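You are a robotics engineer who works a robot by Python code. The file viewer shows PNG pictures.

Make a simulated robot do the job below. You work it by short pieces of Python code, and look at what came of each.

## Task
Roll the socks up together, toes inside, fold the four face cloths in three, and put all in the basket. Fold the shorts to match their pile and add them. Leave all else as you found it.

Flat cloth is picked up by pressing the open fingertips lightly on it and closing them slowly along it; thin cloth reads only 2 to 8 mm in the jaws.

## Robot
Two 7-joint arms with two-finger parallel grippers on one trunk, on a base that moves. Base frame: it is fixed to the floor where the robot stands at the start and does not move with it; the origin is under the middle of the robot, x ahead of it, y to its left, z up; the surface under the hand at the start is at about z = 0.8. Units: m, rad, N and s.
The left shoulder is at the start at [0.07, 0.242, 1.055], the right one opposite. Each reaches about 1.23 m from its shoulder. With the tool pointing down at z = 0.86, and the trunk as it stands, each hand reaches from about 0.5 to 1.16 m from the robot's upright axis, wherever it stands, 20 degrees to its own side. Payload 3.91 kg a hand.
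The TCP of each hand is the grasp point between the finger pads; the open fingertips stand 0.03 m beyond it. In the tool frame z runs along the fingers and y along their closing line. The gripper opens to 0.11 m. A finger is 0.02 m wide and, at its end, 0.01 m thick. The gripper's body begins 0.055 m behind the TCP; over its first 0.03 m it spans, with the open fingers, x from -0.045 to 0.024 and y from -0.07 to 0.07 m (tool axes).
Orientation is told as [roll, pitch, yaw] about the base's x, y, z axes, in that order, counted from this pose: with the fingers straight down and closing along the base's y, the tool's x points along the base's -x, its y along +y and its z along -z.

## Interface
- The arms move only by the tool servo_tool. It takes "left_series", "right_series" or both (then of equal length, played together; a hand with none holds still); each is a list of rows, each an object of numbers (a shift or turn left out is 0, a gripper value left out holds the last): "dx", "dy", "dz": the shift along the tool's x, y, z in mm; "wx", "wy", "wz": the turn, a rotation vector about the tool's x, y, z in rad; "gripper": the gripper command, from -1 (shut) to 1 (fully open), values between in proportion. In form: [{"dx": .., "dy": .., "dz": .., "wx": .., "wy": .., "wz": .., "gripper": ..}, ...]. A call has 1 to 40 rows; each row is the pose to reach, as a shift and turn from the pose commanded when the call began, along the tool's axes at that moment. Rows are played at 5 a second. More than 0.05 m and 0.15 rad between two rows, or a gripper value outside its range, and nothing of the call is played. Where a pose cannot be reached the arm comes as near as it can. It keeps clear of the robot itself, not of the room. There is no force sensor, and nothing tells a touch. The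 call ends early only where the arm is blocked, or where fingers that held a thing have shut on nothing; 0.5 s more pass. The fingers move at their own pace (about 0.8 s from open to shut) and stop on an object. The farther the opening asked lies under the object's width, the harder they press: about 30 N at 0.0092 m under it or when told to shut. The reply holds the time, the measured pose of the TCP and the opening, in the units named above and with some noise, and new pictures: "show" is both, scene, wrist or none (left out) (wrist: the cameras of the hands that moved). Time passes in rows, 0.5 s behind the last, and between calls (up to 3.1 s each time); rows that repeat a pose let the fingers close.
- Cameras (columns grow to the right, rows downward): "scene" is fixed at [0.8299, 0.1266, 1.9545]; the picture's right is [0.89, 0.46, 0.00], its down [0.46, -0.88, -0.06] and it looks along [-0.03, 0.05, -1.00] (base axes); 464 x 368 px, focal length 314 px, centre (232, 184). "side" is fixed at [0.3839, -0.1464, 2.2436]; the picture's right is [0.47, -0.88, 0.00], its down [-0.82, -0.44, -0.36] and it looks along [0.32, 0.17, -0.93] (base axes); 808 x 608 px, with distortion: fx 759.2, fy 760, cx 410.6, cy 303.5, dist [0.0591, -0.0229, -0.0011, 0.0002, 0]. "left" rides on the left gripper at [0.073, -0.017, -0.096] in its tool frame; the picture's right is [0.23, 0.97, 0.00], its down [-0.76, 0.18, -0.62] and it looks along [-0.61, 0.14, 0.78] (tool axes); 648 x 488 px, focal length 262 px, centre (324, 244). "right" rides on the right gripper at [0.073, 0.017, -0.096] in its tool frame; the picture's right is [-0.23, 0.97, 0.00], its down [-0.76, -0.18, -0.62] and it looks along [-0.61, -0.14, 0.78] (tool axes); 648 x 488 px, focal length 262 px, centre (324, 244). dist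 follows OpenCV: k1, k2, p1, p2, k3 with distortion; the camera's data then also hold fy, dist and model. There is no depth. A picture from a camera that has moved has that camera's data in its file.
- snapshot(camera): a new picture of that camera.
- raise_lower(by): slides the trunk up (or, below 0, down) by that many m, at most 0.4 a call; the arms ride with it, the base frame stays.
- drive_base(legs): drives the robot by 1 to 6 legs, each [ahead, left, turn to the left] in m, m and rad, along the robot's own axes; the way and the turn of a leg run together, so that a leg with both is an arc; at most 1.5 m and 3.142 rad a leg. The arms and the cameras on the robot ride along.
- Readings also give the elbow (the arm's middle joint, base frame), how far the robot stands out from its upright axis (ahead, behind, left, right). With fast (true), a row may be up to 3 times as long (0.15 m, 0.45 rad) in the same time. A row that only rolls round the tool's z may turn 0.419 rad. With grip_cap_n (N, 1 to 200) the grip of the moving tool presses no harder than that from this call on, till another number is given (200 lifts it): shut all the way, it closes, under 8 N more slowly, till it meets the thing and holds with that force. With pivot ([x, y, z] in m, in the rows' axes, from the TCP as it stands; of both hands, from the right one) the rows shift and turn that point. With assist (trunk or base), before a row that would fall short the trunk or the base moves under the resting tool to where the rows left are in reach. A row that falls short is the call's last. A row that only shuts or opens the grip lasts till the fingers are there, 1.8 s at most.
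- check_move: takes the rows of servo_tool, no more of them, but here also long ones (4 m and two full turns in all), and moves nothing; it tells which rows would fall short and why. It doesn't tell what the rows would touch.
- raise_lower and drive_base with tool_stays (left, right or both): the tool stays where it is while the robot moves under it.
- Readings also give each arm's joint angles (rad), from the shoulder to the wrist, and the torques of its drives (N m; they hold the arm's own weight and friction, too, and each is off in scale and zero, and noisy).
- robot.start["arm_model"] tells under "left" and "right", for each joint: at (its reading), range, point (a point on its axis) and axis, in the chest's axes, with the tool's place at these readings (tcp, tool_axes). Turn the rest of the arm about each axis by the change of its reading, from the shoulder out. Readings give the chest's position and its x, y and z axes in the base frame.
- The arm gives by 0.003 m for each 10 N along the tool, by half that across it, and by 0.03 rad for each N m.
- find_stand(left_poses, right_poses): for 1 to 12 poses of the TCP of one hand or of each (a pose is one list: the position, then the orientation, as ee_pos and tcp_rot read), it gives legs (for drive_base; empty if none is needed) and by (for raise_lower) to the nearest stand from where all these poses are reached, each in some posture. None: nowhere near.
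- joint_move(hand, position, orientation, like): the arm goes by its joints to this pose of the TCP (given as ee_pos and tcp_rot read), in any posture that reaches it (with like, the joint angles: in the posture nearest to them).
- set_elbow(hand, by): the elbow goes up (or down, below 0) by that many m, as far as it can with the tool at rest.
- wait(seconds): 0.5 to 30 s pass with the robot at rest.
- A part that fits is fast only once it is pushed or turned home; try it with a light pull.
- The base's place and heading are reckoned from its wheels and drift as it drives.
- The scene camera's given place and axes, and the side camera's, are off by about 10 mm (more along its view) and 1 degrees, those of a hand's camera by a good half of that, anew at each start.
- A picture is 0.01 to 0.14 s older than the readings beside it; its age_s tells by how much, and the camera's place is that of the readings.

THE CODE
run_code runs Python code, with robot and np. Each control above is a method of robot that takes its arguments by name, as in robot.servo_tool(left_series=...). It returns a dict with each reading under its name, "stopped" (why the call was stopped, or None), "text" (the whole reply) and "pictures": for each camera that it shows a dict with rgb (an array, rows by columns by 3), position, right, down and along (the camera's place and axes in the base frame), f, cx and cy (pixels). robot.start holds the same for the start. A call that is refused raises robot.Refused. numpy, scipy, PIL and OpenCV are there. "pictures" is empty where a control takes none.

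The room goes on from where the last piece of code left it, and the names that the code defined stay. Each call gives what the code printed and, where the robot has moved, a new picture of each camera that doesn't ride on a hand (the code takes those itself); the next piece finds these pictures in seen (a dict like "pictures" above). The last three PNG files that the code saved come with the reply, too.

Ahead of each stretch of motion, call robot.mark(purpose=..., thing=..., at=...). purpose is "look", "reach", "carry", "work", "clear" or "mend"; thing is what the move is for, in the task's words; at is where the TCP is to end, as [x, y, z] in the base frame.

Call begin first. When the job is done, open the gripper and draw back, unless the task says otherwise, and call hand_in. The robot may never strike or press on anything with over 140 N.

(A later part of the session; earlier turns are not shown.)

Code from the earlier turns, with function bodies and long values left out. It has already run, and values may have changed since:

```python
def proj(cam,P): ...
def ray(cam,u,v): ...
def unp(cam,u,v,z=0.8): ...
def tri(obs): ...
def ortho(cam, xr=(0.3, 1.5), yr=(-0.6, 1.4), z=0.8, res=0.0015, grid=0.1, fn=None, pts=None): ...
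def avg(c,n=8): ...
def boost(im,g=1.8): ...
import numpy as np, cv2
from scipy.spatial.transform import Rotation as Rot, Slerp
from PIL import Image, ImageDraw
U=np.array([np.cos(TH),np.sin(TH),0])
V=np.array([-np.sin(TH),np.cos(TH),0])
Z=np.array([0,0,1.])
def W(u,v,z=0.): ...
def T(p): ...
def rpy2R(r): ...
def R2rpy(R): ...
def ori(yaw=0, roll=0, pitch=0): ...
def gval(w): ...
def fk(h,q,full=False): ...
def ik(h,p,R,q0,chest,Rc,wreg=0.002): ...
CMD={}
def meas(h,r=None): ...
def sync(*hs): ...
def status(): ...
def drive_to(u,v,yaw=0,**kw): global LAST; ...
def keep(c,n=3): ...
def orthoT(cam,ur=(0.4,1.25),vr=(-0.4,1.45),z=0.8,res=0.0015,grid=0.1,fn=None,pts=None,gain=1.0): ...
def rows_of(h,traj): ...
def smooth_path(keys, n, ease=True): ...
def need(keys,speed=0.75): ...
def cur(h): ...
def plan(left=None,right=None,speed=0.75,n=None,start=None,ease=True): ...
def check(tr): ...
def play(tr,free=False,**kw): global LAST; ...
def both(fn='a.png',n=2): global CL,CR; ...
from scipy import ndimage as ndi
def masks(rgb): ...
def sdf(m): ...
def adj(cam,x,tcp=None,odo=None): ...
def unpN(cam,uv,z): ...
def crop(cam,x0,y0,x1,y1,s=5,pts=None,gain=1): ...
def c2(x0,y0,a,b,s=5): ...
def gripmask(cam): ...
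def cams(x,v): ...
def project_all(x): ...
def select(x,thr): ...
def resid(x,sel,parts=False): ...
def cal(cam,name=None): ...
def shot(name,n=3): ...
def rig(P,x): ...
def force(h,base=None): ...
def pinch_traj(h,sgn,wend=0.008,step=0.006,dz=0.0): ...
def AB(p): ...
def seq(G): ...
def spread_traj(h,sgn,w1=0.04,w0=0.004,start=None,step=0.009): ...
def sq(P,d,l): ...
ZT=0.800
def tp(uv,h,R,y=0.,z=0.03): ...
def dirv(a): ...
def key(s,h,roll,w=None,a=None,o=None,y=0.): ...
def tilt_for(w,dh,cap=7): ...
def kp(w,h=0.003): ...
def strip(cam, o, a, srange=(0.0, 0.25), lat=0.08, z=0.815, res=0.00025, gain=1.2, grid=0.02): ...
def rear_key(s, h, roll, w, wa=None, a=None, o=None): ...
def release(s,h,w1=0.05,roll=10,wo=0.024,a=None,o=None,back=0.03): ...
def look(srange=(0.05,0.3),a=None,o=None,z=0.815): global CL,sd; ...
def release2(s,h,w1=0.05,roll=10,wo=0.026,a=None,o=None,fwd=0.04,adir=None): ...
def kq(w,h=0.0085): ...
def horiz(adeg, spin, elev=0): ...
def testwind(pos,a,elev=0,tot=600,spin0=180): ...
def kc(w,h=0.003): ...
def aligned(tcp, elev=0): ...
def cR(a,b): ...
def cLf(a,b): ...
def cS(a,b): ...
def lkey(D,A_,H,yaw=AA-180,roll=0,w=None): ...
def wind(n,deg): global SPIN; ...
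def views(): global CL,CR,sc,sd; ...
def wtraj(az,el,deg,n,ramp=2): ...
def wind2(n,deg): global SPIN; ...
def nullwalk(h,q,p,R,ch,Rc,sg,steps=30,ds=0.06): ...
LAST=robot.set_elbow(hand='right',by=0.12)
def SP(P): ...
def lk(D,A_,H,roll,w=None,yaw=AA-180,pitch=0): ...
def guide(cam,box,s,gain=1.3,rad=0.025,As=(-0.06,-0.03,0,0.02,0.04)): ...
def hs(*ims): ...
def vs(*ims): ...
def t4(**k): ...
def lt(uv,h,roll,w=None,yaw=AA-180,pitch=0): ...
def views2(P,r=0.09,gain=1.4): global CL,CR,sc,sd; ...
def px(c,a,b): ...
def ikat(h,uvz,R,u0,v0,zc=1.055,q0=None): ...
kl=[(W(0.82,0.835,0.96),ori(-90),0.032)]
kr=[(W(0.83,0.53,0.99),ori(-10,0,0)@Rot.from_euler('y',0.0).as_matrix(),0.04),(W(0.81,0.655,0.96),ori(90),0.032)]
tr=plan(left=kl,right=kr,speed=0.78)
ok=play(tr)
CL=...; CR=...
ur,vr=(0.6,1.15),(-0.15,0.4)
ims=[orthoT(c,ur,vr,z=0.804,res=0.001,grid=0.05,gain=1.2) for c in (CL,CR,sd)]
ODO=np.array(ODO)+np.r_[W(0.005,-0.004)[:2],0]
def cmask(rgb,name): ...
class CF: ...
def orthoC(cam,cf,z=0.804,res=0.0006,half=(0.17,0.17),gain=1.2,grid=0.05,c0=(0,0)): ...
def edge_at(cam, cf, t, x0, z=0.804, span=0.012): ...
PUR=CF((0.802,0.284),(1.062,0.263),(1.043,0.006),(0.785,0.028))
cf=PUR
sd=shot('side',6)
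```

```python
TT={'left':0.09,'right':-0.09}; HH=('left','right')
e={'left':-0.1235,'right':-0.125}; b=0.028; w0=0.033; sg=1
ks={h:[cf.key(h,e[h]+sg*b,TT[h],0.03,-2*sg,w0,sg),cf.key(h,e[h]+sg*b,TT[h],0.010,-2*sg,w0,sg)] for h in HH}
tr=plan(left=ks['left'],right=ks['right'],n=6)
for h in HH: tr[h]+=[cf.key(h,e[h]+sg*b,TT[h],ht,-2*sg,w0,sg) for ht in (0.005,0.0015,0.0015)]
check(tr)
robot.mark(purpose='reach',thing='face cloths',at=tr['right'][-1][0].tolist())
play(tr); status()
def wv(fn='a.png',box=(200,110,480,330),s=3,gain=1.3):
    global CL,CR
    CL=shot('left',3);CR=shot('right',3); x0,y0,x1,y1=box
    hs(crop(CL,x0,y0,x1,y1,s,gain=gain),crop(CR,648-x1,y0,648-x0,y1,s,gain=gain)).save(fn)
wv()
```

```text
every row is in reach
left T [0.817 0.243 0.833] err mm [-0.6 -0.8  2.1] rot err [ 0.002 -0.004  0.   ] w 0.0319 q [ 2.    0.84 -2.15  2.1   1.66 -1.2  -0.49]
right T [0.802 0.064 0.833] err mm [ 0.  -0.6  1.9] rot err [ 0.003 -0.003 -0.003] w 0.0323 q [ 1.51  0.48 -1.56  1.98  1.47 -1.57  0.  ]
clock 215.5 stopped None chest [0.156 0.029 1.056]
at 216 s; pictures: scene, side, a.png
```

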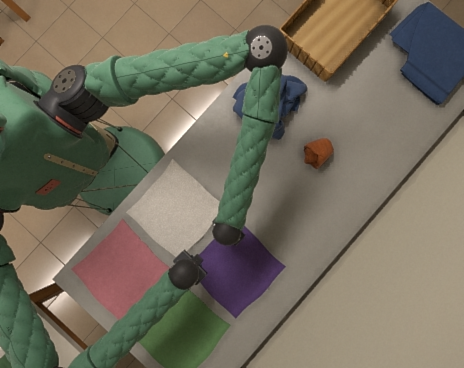

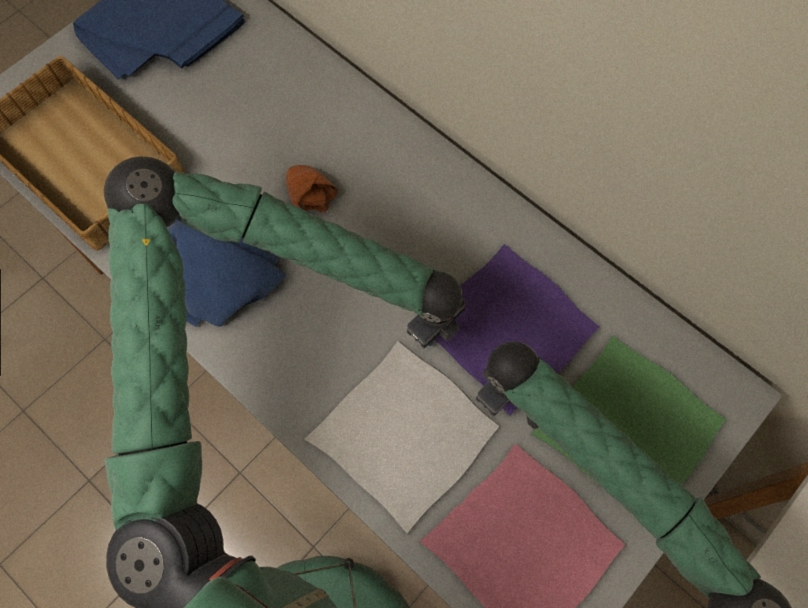

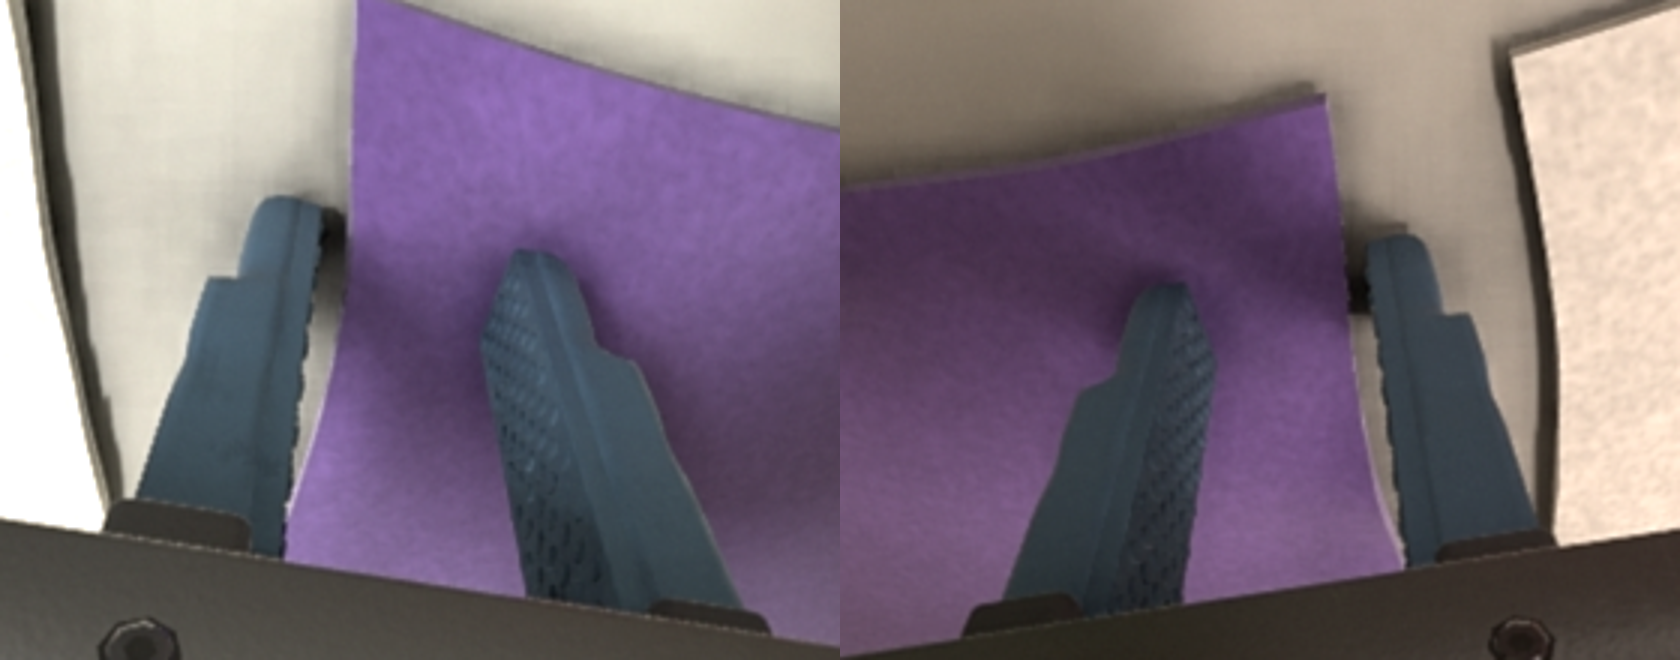

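```python
def closing(cf,h,x,t,ht,lean,w0,sg,wend=0.005,step=0.006,nshut=3):
    ws=list(np.arange(w0-step*0.7,0.011,-step))+[0.0]*nshut
    return [cf.key(h,x,t,ht,lean,w,sg,wref=max(w,wend)) for w in ws]
tr={h:closing(cf,h,e[h]+sg*b,TT[h],0.0015,-3.5*sg,w0,sg) for h in HH}
robot.mark(purpose='work',thing='face cloths',at=tr['right'][-1][0].tolist())
play(tr); status(); wv()
```

```text
left T [0.83  0.242 0.833] err mm [-0.3 -0.7  2.1] rot err [-0.002  0.001 -0.002] w 0.0073 q [ 2.    0.84 -2.15  2.07  1.64 -1.19 -0.5 ]
right T [0.815 0.063 0.833] err mm [-0.3 -0.4  1.8] rot err [ 0.001 -0.004 -0.001] w 0.0042 q [ 1.52  0.48 -1.56  1.96  1.45 -1.57 -0.01]
clock 216.8 stopped None chest [0.156 0.029 1.055]
at 217 s; pictures: scene, side, a.png
```

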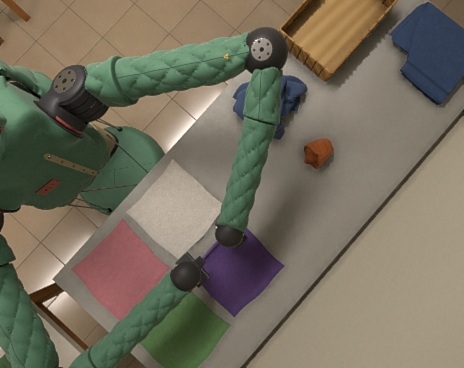

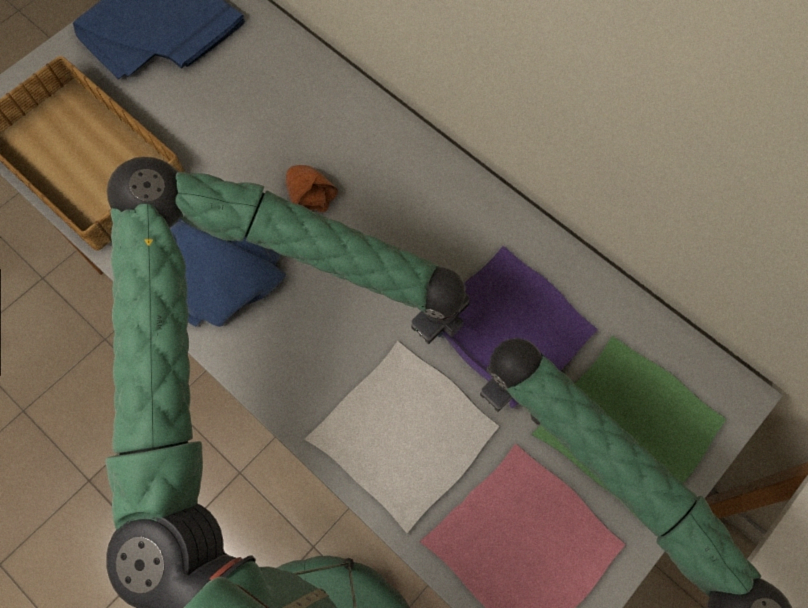

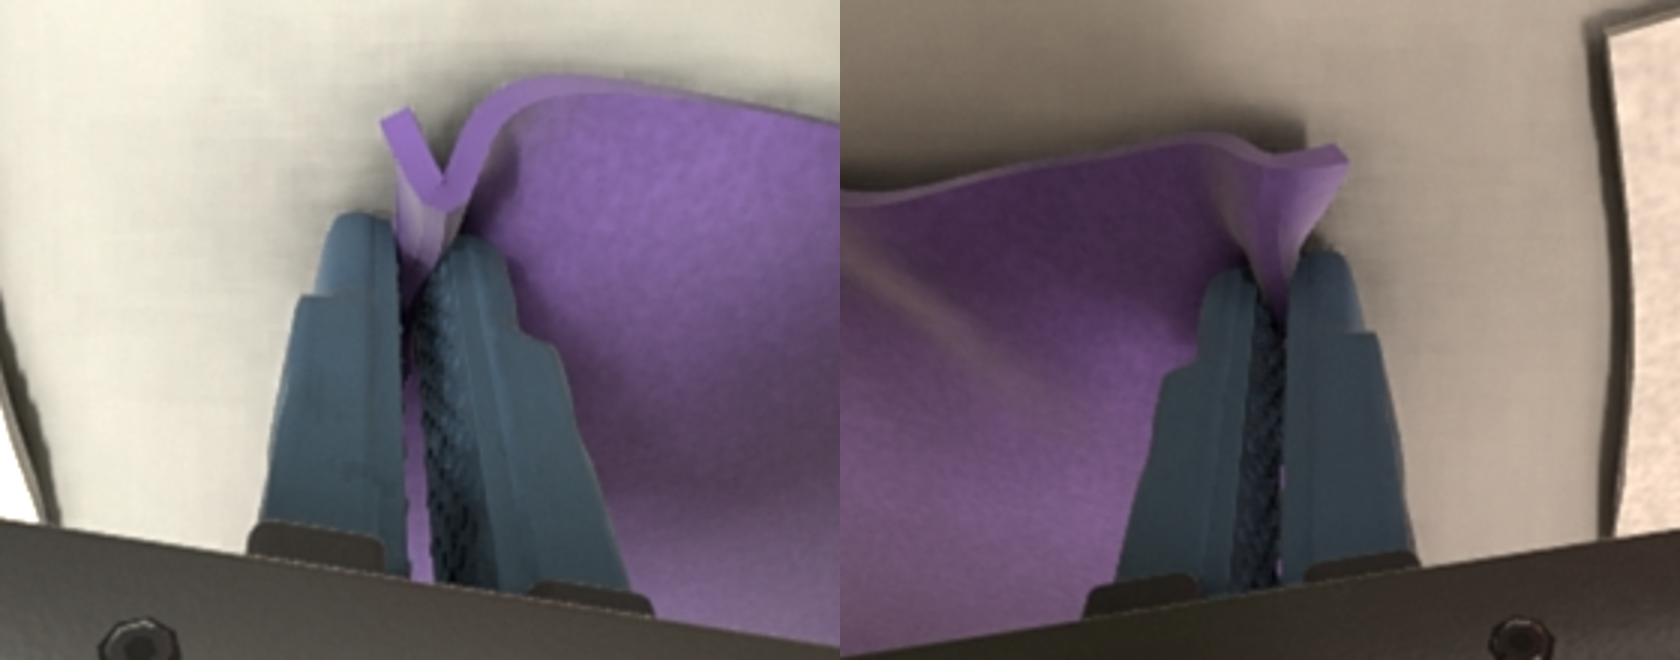

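```python
sd=shot('side',6)
xf={h:edge_at(sd,cf,TT[h],0.128) for h in HH}; print(xf)
Lh={'left':0.1336+0.124,'right':0.1328+0.1248}
def fold_keys(cf,h,x0,x1,t,sg,hend=0.018,lean=40,H=0.04):
    D=x1-x0; prof=[(0.07,0.55*H,0.08),(0.28,0.93*H,0.35),(0.56,H,0.65),(0.84,0.5*(H+hend)+0.002,0.9),(1,hend,1)]
    return [cf.key(h,x0+D*f,t,ht,sg*lean*l,0.0,sg,wref=0.005) for f,ht,l in prof]
ks={};X1={}
for h in HH:
    xn=xf[h]-Lh[h]; x0=e[h]+b; stored=x0-0.002-xn; tgt=xn+2*(Lh[h]/3-0.005); X1[h]=tgt-stored+0.002
    print(h,'xn',xn,'stored',stored,'target',tgt,'x1',X1[h]); ks[h]=fold_keys(cf,h,x0,X1[h],TT[h],1)
tr=plan(left=ks['left'],right=ks['right'],n=12)
check(tr)
robot.mark(purpose='work',thing='face cloths',at=tr['right'][-1][0].tolist())
play(tr); status(); wv(box=(140,90,480,330),s=2); sd=shot('side',6); sc=shot('scene',6)
hs(orthoC(sd,cf,gain=1.6),orthoC(sc,cf,gain=1.5)).save('b.png')
```

```text
{'left': np.float64(0.12839999999999993), 'right': np.float64(0.12599999999999995)}
left xn -0.12920000000000006 stored 0.03170000000000006 target 0.03253333333333325 x1 0.002833333333333186
right xn -0.13160000000000005 stored 0.032600000000000046 target 0.030133333333333262 x1 -0.00046666666666678354
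every row is in reach
left T [0.95  0.233 0.843] err mm [-0.1 -0.5  0. ] rot err [0.001 0.004 0.001] w 0.0042 q [ 1.82  0.53 -2.1   1.39  2.29 -1.78 -0.93]
right T [0.933 0.054 0.842] err mm [ 0.2 -0.6 -0.5] rot err [ 0.003 -0.003 -0.001] w 0.004 q [ 1.52  0.33 -1.6   1.32  2.15 -1.83 -0.44]
clock 220.0 stopped None chest [0.159 0.028 1.054]
at 220 s; pictures: scene, side, a.png, b.png
```

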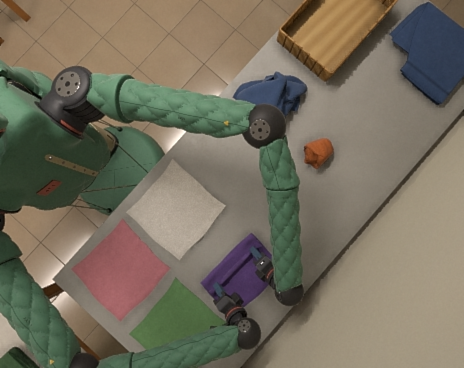

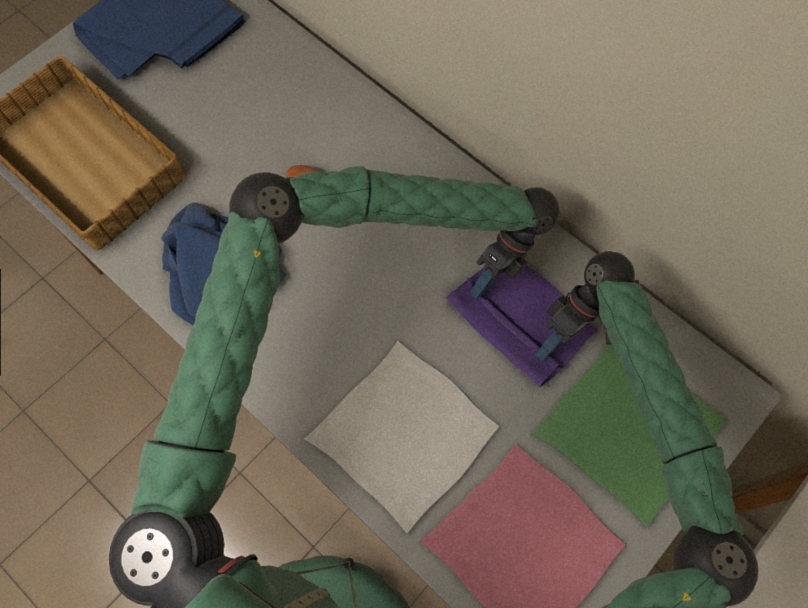

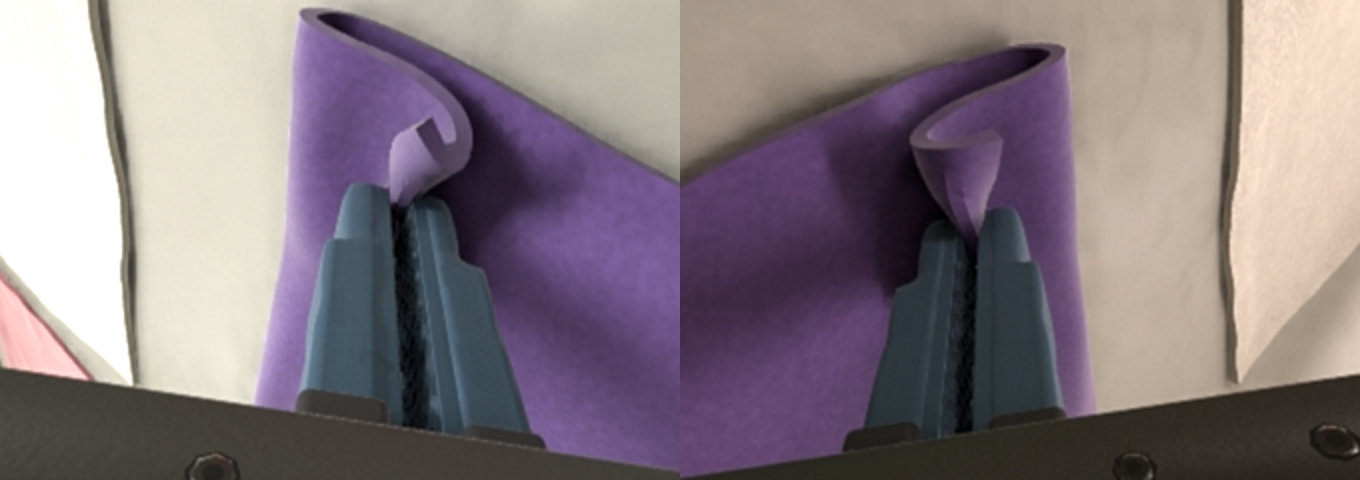

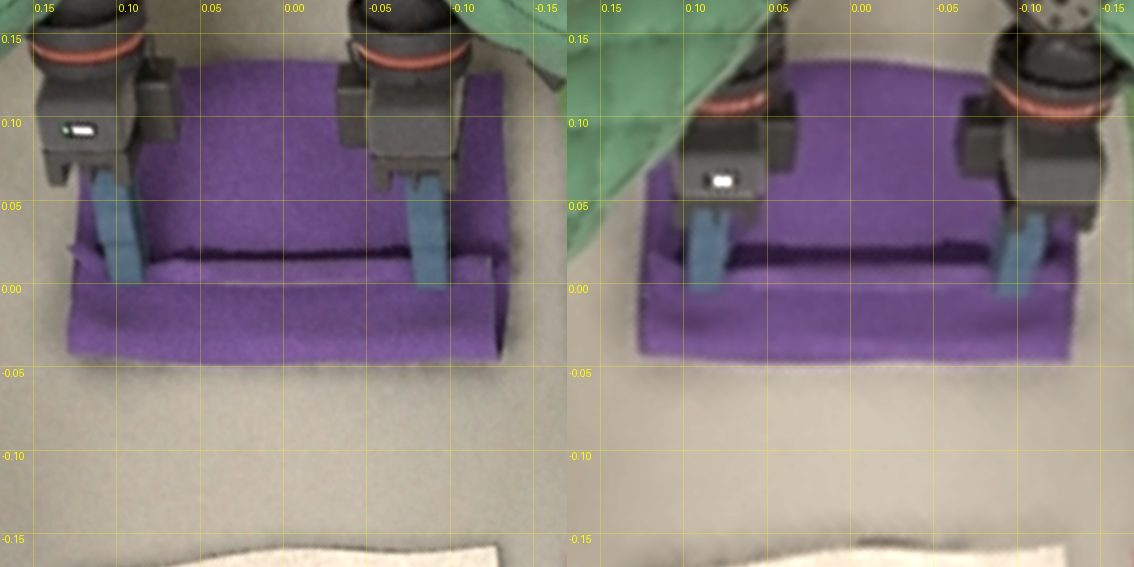

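```python
def release_keys(cf,h,x1,t,sg,hend=0.018,lean=40):
    return [cf.key(h,x1+sg*0.008,t,hend-0.001,sg*lean,0.012,sg),cf.key(h,x1+sg*0.02,t,hend-0.001,sg*lean,0.024,sg),cf.key(h,x1+sg*0.034,t,hend,sg*lean,0.033,sg),cf.key(h,x1+sg*0.05,t,hend+0.008,sg*(lean-5),0.033,sg)]
tr={h:release_keys(cf,h,X1[h],TT[h],1) for h in HH}
ks={h:[cf.key(h,X1[h]+0.085,TT[h],0.04,20,0.033,1),cf.key(h,xf[h]-b,TT[h],0.04,3.5,0.033,-1)] for h in HH}
tr=plan(left=ks['left'],right=ks['right'],n=6,start=tr)
check(tr)
robot.mark(purpose='reach',thing='face cloths',at=tr['right'][-1][0].tolist())
play(tr); status(); wv(box=(100,60,480,330),s=2); sd=shot('side',6); sc=shot('scene',6)
hs(orthoC(sd,cf,gain=1.6),orthoC(CL,cf,gain=1.2),orthoC(CR,cf,gain=1.3)).save('b.png')
```

```text
every row is in reach
left T [1.048 0.226 0.869] err mm [-0.3 -0.2  0.4] rot err [0.003 0.003 0.003] w 0.0334 q [ 1.91  0.56 -2.09  1.44  1.94 -1.34 -0.9 ]
right T [1.032 0.046 0.87 ] err mm [-0.1 -0.1  0.6] rot err [0.001 0.002 0.002] w 0.033 q [ 1.65  0.34 -1.66  1.36  1.7  -1.54 -0.48]
clock 222.9 stopped None chest [0.159 0.029 1.054]
at 223 s; pictures: scene, side, a.png, b.png
```

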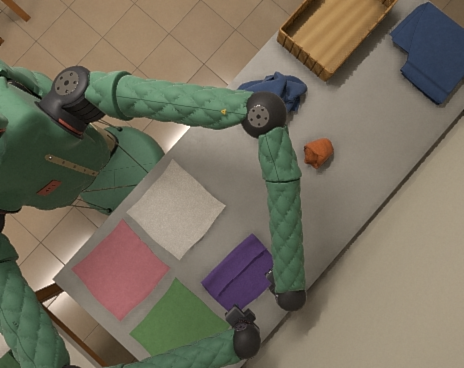

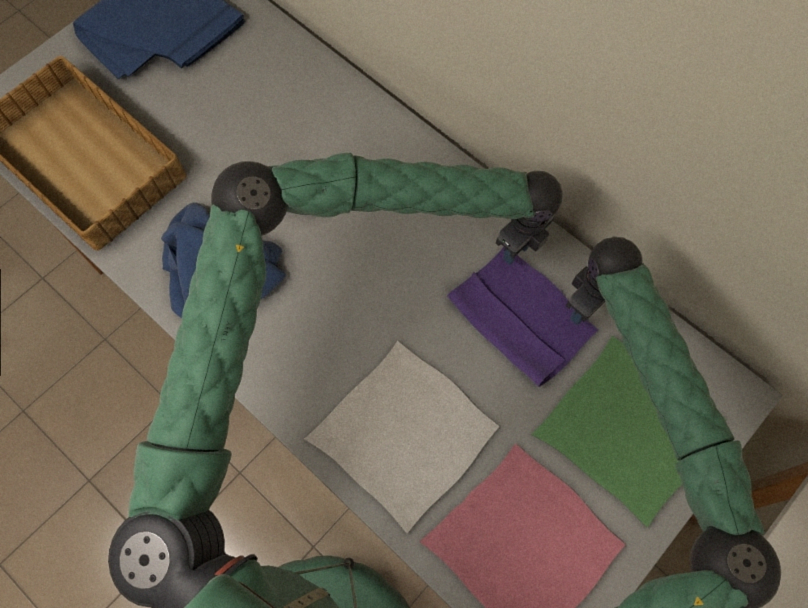

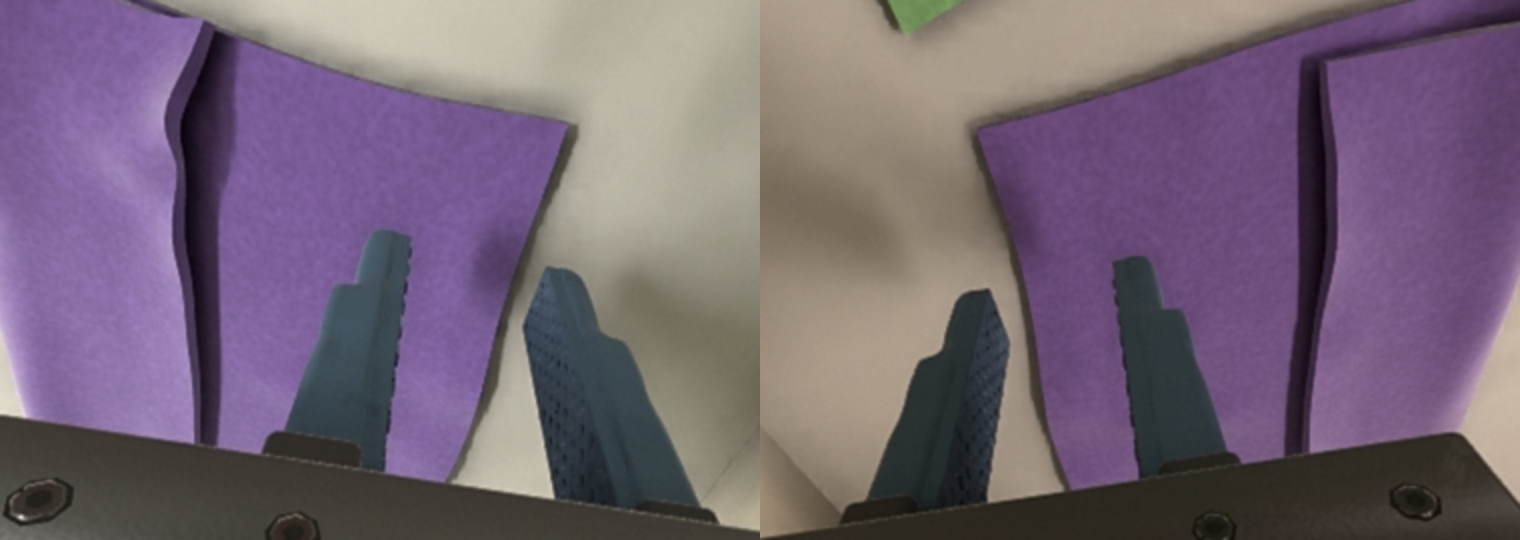

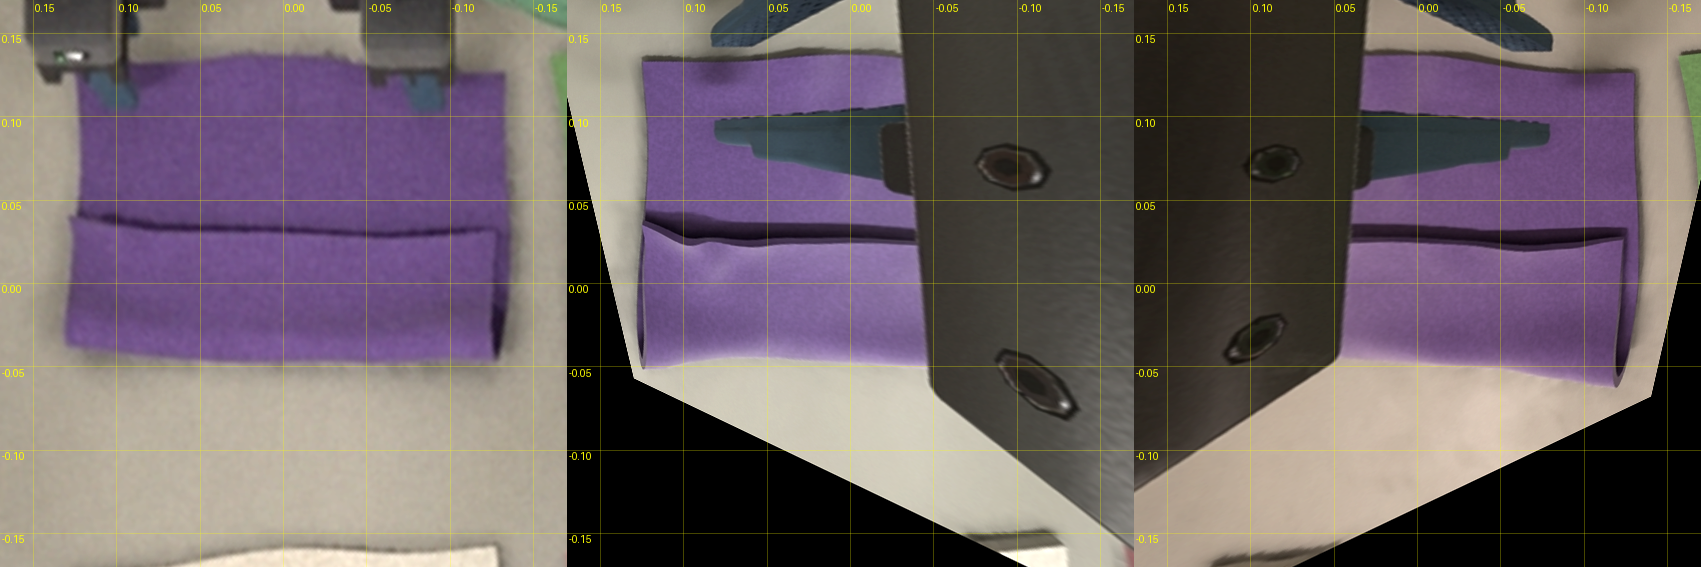

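```python
def pinch_edge(cf,e,sg,b=0.028,w0=0.033,pre=None,ht0=0.0015,TT=TT,tilt=3.5):
    ks={h:(pre[h] if pre else [])+[cf.key(h,e[h]+sg*b,TT[h],0.011+ht0,-tilt*sg,w0,sg)] for h in HH}
    n=max(need([cur(h)]+ks[h],0.7) for h in HH)
    tr=plan(left=ks['left'],right=ks['right'],n=max(n,3))
    for h in HH:
        tr[h]+=[cf.key(h,e[h]+sg*b,TT[h],ht0+dh,-tilt*sg,w0,sg) for dh in (0.0035,0,0)]+closing(cf,h,e[h]+sg*b,TT[h],ht0,-tilt*sg,w0,sg)
    robot.mark(purpose='reach',thing='face cloths',at=tr['right'][-1][0].tolist())
    ok=play(tr); ws=[LAST[h+'_gripper_width'] for h in HH]
    print('pinch',ws,[round((meas(h)[0]-CMD[h][0])[2]*1000,1) for h in HH],[LAST[h+'_elbow'][2] for h in HH])
    return ok and min(ws)>0.0014
def fold_over(cf,x0,x1,sg,hend,H,lean=40):
    ks={h:fold_keys(cf,h,x0[h],x1[h],TT[h],sg,hend,lean,H) for h in HH}
    tr=plan(left=ks['left'],right=ks['right'],n=12)
    robot.mark(purpose='work',thing='face cloths',at=tr['right'][-1][0].tolist())
    ok=play(tr); print('fold',[LAST[h+'_gripper_width'] for h in HH],[LAST[h+'_elbow'][2] for h in HH]); return ok
ef={'left':edge_at(CL,cf,0.09,0.13,span=0.008),'right':edge_at(CR,cf,-0.09,0.127,span=0.008)}; print(ef,[edge_at(sd,cf,t,0.128) for t in (0.06,-0.06,-0.115)])
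ef={'left':0.1315,'right':0.126}
if pinch_edge(cf,ef,-1):
    wv('c.png')
    sd=shot('side',6); print([edge_at(sd,cf,t,-0.045) for t in (0.09,0,-0.09)])
    x0={h:ef[h]-b for h in HH}; X1={'left':-0.042+0.030,'right':-0.044+0.030}
    fold_over(cf,x0,X1,-1,0.026,0.047)
    wv(box=(140,90,480,330),s=2); sd=shot('side',6); sc=shot('scene',6)
    hs(orthoC(sd,cf,gain=1.6),orthoC(sc,cf,gain=1.5)).save('b.png')
else: wv()
```

```text
{'left': np.float64(0.1359999999999999), 'right': np.float64(0.12939999999999993)} [np.float64(0.13359999999999989), np.float64(0.12959999999999994), np.float64(0.12679999999999994)]
pinch [0.0042, 0.0041] [np.float64(2.2), np.float64(1.9)] [1.181, 1.073]
[np.float64(-0.039000000000000104), np.float64(-0.04260000000000008), np.float64(-0.04140000000000009)]
fold [0.004, 0.004] [1.176, 1.122]
at 229 s; pictures: scene, side, c.png, a.png, b.png
```

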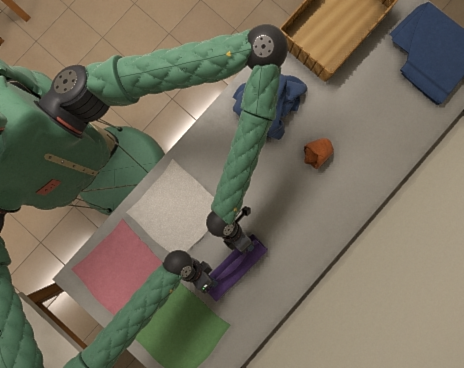

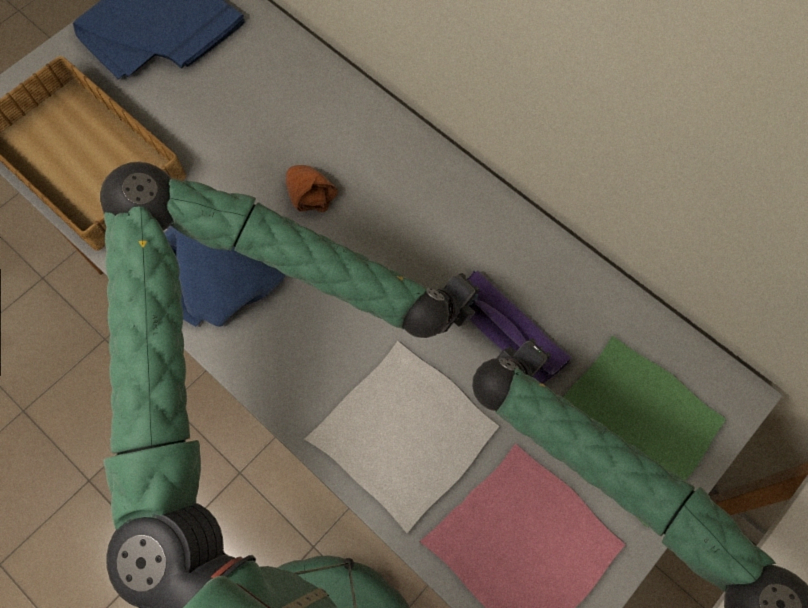

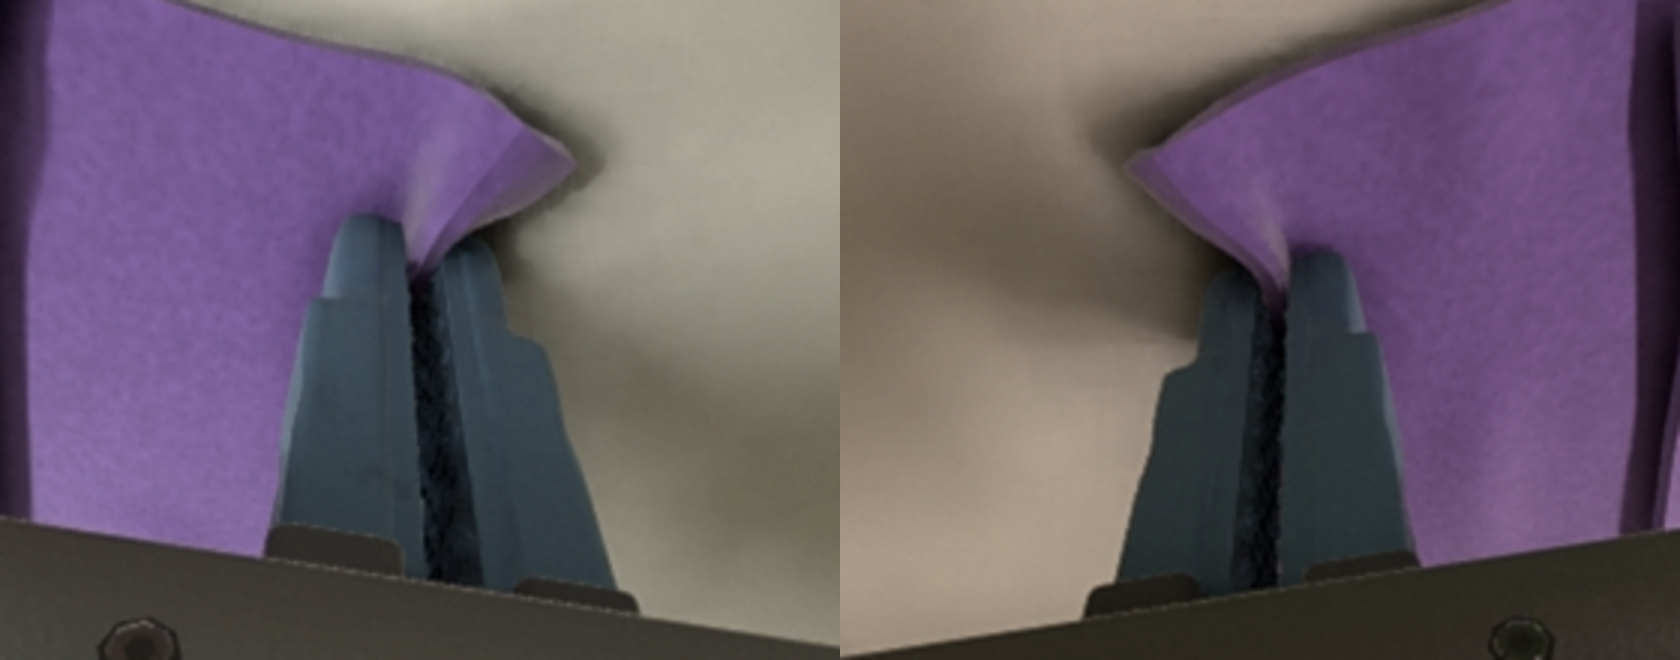

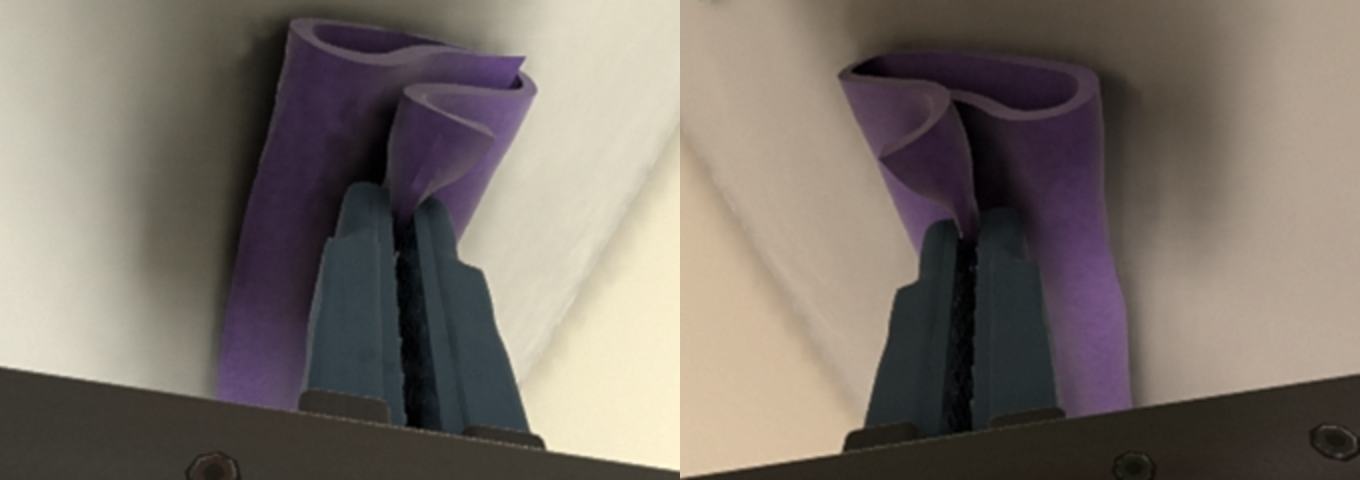

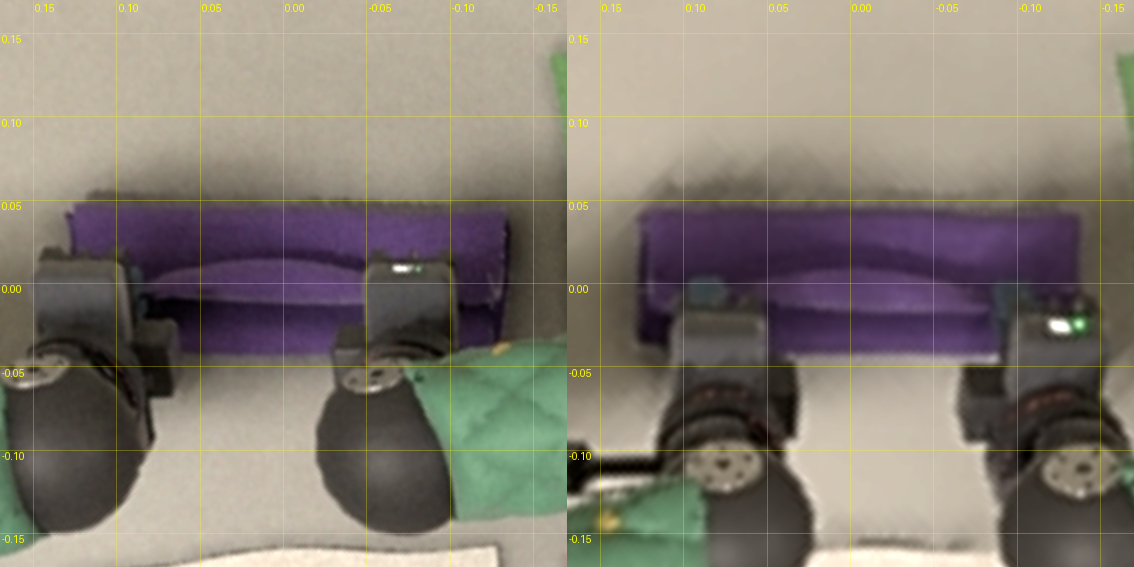

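```python
tr={h:release_keys(cf,h,X1[h],TT[h],-1,hend=0.028) for h in HH}
ks={h:[cf.key(h,X1[h]-0.085,TT[h]-0.02,0.075,-18,0.033,-1)] for h in HH}
tr=plan(left=ks['left'],right=ks['right'],n=4,start=tr)
robot.mark(purpose='clear',thing='face cloths',at=tr['right'][-1][0].tolist())
play(tr); status(); wv(box=(160,30,560,330),s=2); sd=shot('side',6); sc=shot('scene',6)
hs(orthoC(sd,cf,z=0.815,gain=1.6),orthoC(sc,cf,z=0.815,gain=1.5)).save('b.png')
orthoT(sd,(0.7,1.15),(-0.35,0.1),z=0.804,res=0.0006,grid=0.05,gain=1.3,fn='c.png')
```

```text
left T [0.838 0.221 0.908] err mm [-0.2 -0.6 -0.1] rot err [ 0.001  0.003 -0.001] w 0.0333 q [ 2.1   0.85 -2.12  2.16  1.48 -1.15 -0.35]
right T [0.822 0.043 0.909] err mm [-0.5 -0.1  0.1] rot err [-0.001 -0.005  0.005] w 0.0334 q [ 1.77  0.52 -1.7   2.07  1.37 -1.48  0.07]
clock 230.9 stopped None chest [0.157 0.029 1.055]
at 231 s; pictures: scene, side, a.png, b.png, c.png
```

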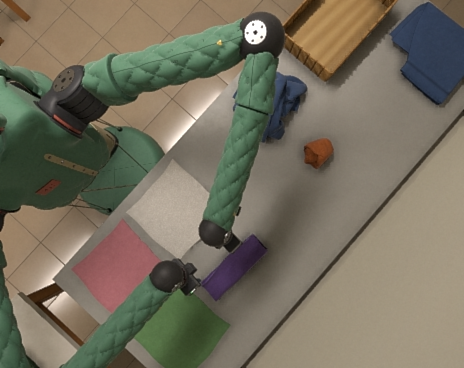

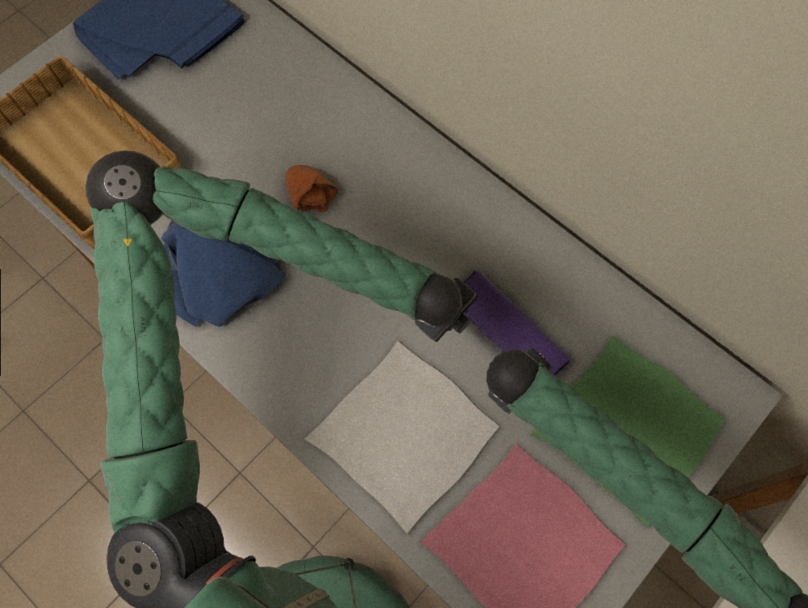

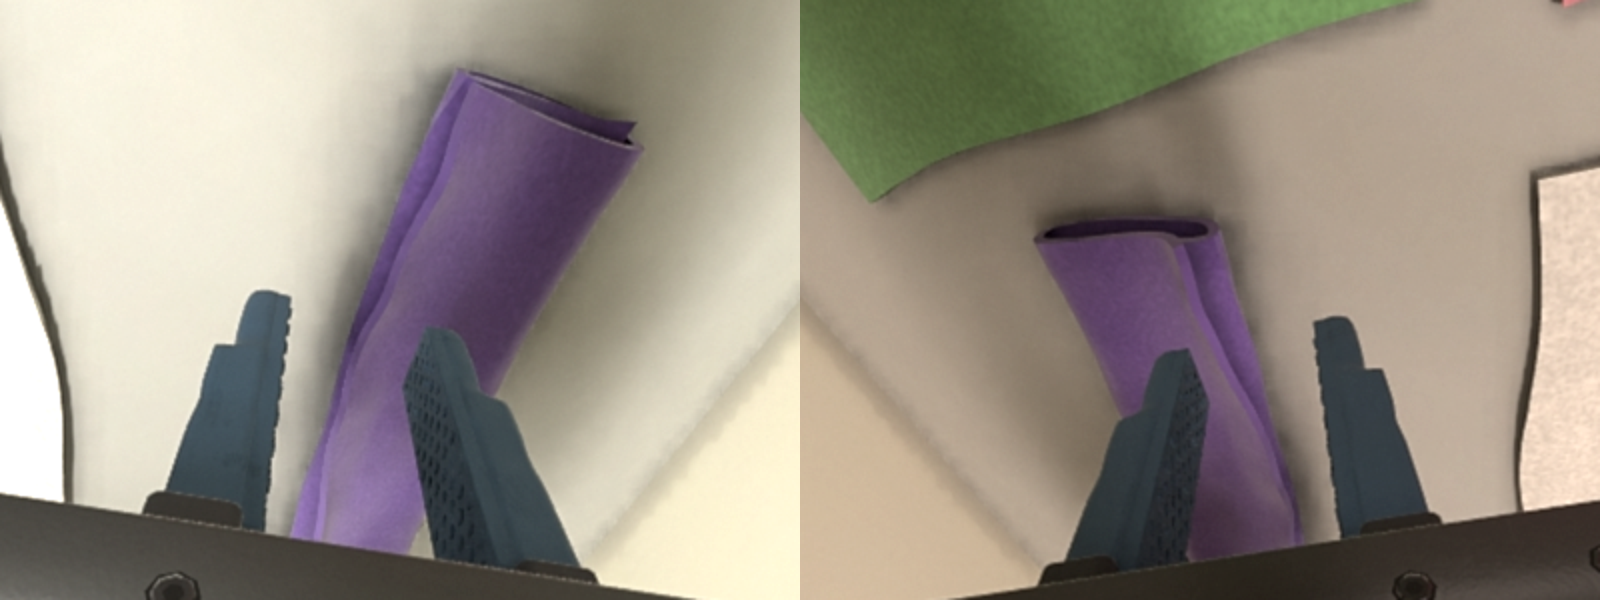

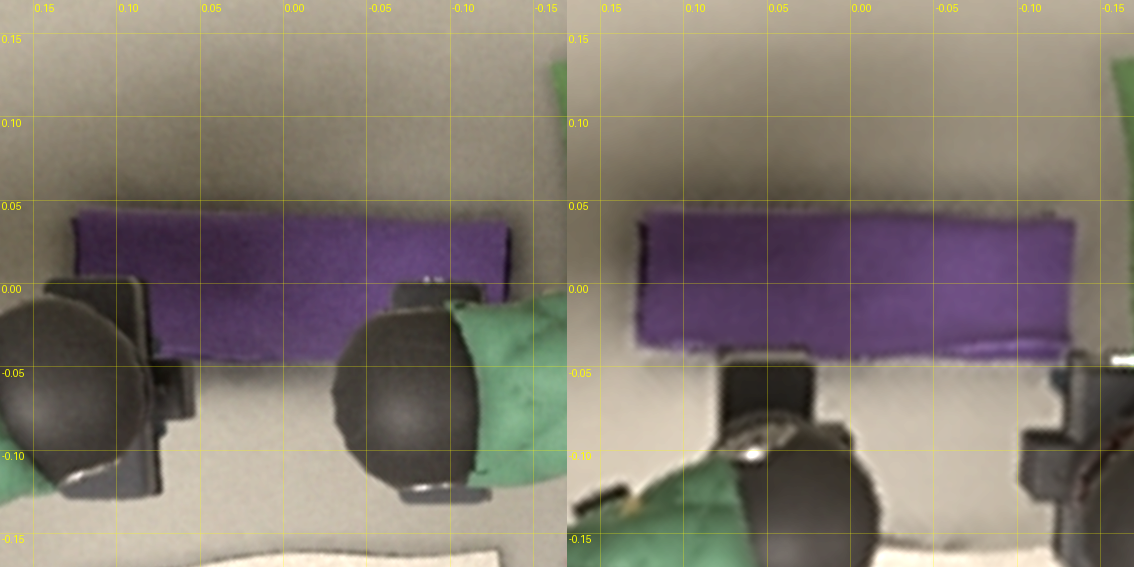

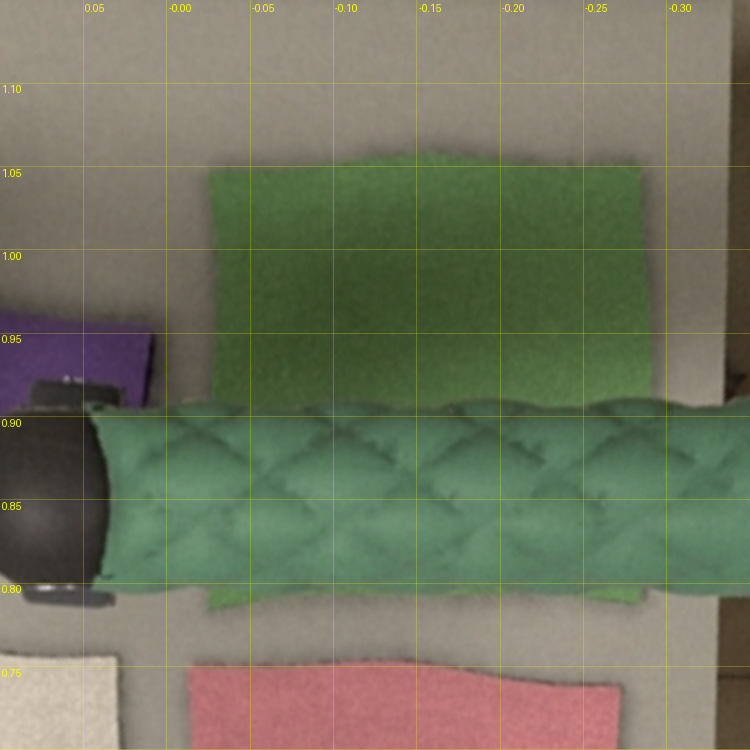

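```python
GRE=CF((0.785,-0.025),(1.048,-0.026),(1.051,-0.286),(0.788,-0.287)); cf=GRE; print(cf.c,cf.L,cf.Wd,cf.ang)
ks={h:[cf.key(h,-0.125+b,TT[h]+0.06,0.07,-6,0.033,1),cf.key(h,-0.125+b,TT[h],0.04,-3.5,0.033,1)] for h in HH}
tr=plan(left=ks['left'],right=ks['right'],speed=0.75); check(tr)
robot.mark(purpose='reach',thing='face cloths',at=tr['right'][-1][0].tolist())
play(tr); status(); print(LAST['right_elbow'])
CL=shot('left',3);CR=shot('right',3);sd=shot('side',6)
for h,c in (('left',CL),('right',CR)): print(h,[round(edge_at(cc,cf,TT[h],x0,span=0.01),4) for x0 in (-0.126,0.131) for cc in (c,sd)])
hs(orthoC(CL,cf),orthoC(CR,cf),orthoC(sd,cf)).save('a.png')
```

```text
[ 0.918 -0.156] 0.263 0.2610172408098745 0.3292715887817934
every row is in reach
left T [ 0.802 -0.068  0.868] err mm [ 0.2 -1.7 -0.5] rot err [ 0.005 -0.001  0.001] w 0.0333 q [ 1.96  0.3  -1.97  1.92  1.76 -1.19 -0.04]
right T [ 0.804 -0.248  0.868] err mm [ 0.5 -1.1 -0.7] rot err [ 0.004 -0.006 -0.001] w 0.0334 q [ 1.74  1.05 -1.75  2.14  1.56 -1.46 -0.49]
clock 233.6 stopped None chest [0.157 0.024 1.055]
[0.339, -0.77, 1.099]
left [np.float64(-0.1256), np.float64(-0.1348), np.float64(0.1282), np.float64(0.1318)]
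right [np.float64(-0.126), np.float64(-0.1324), np.float64(0.1282), np.float64(0.1334)]
at 234 s; pictures: scene, side, a.png
```

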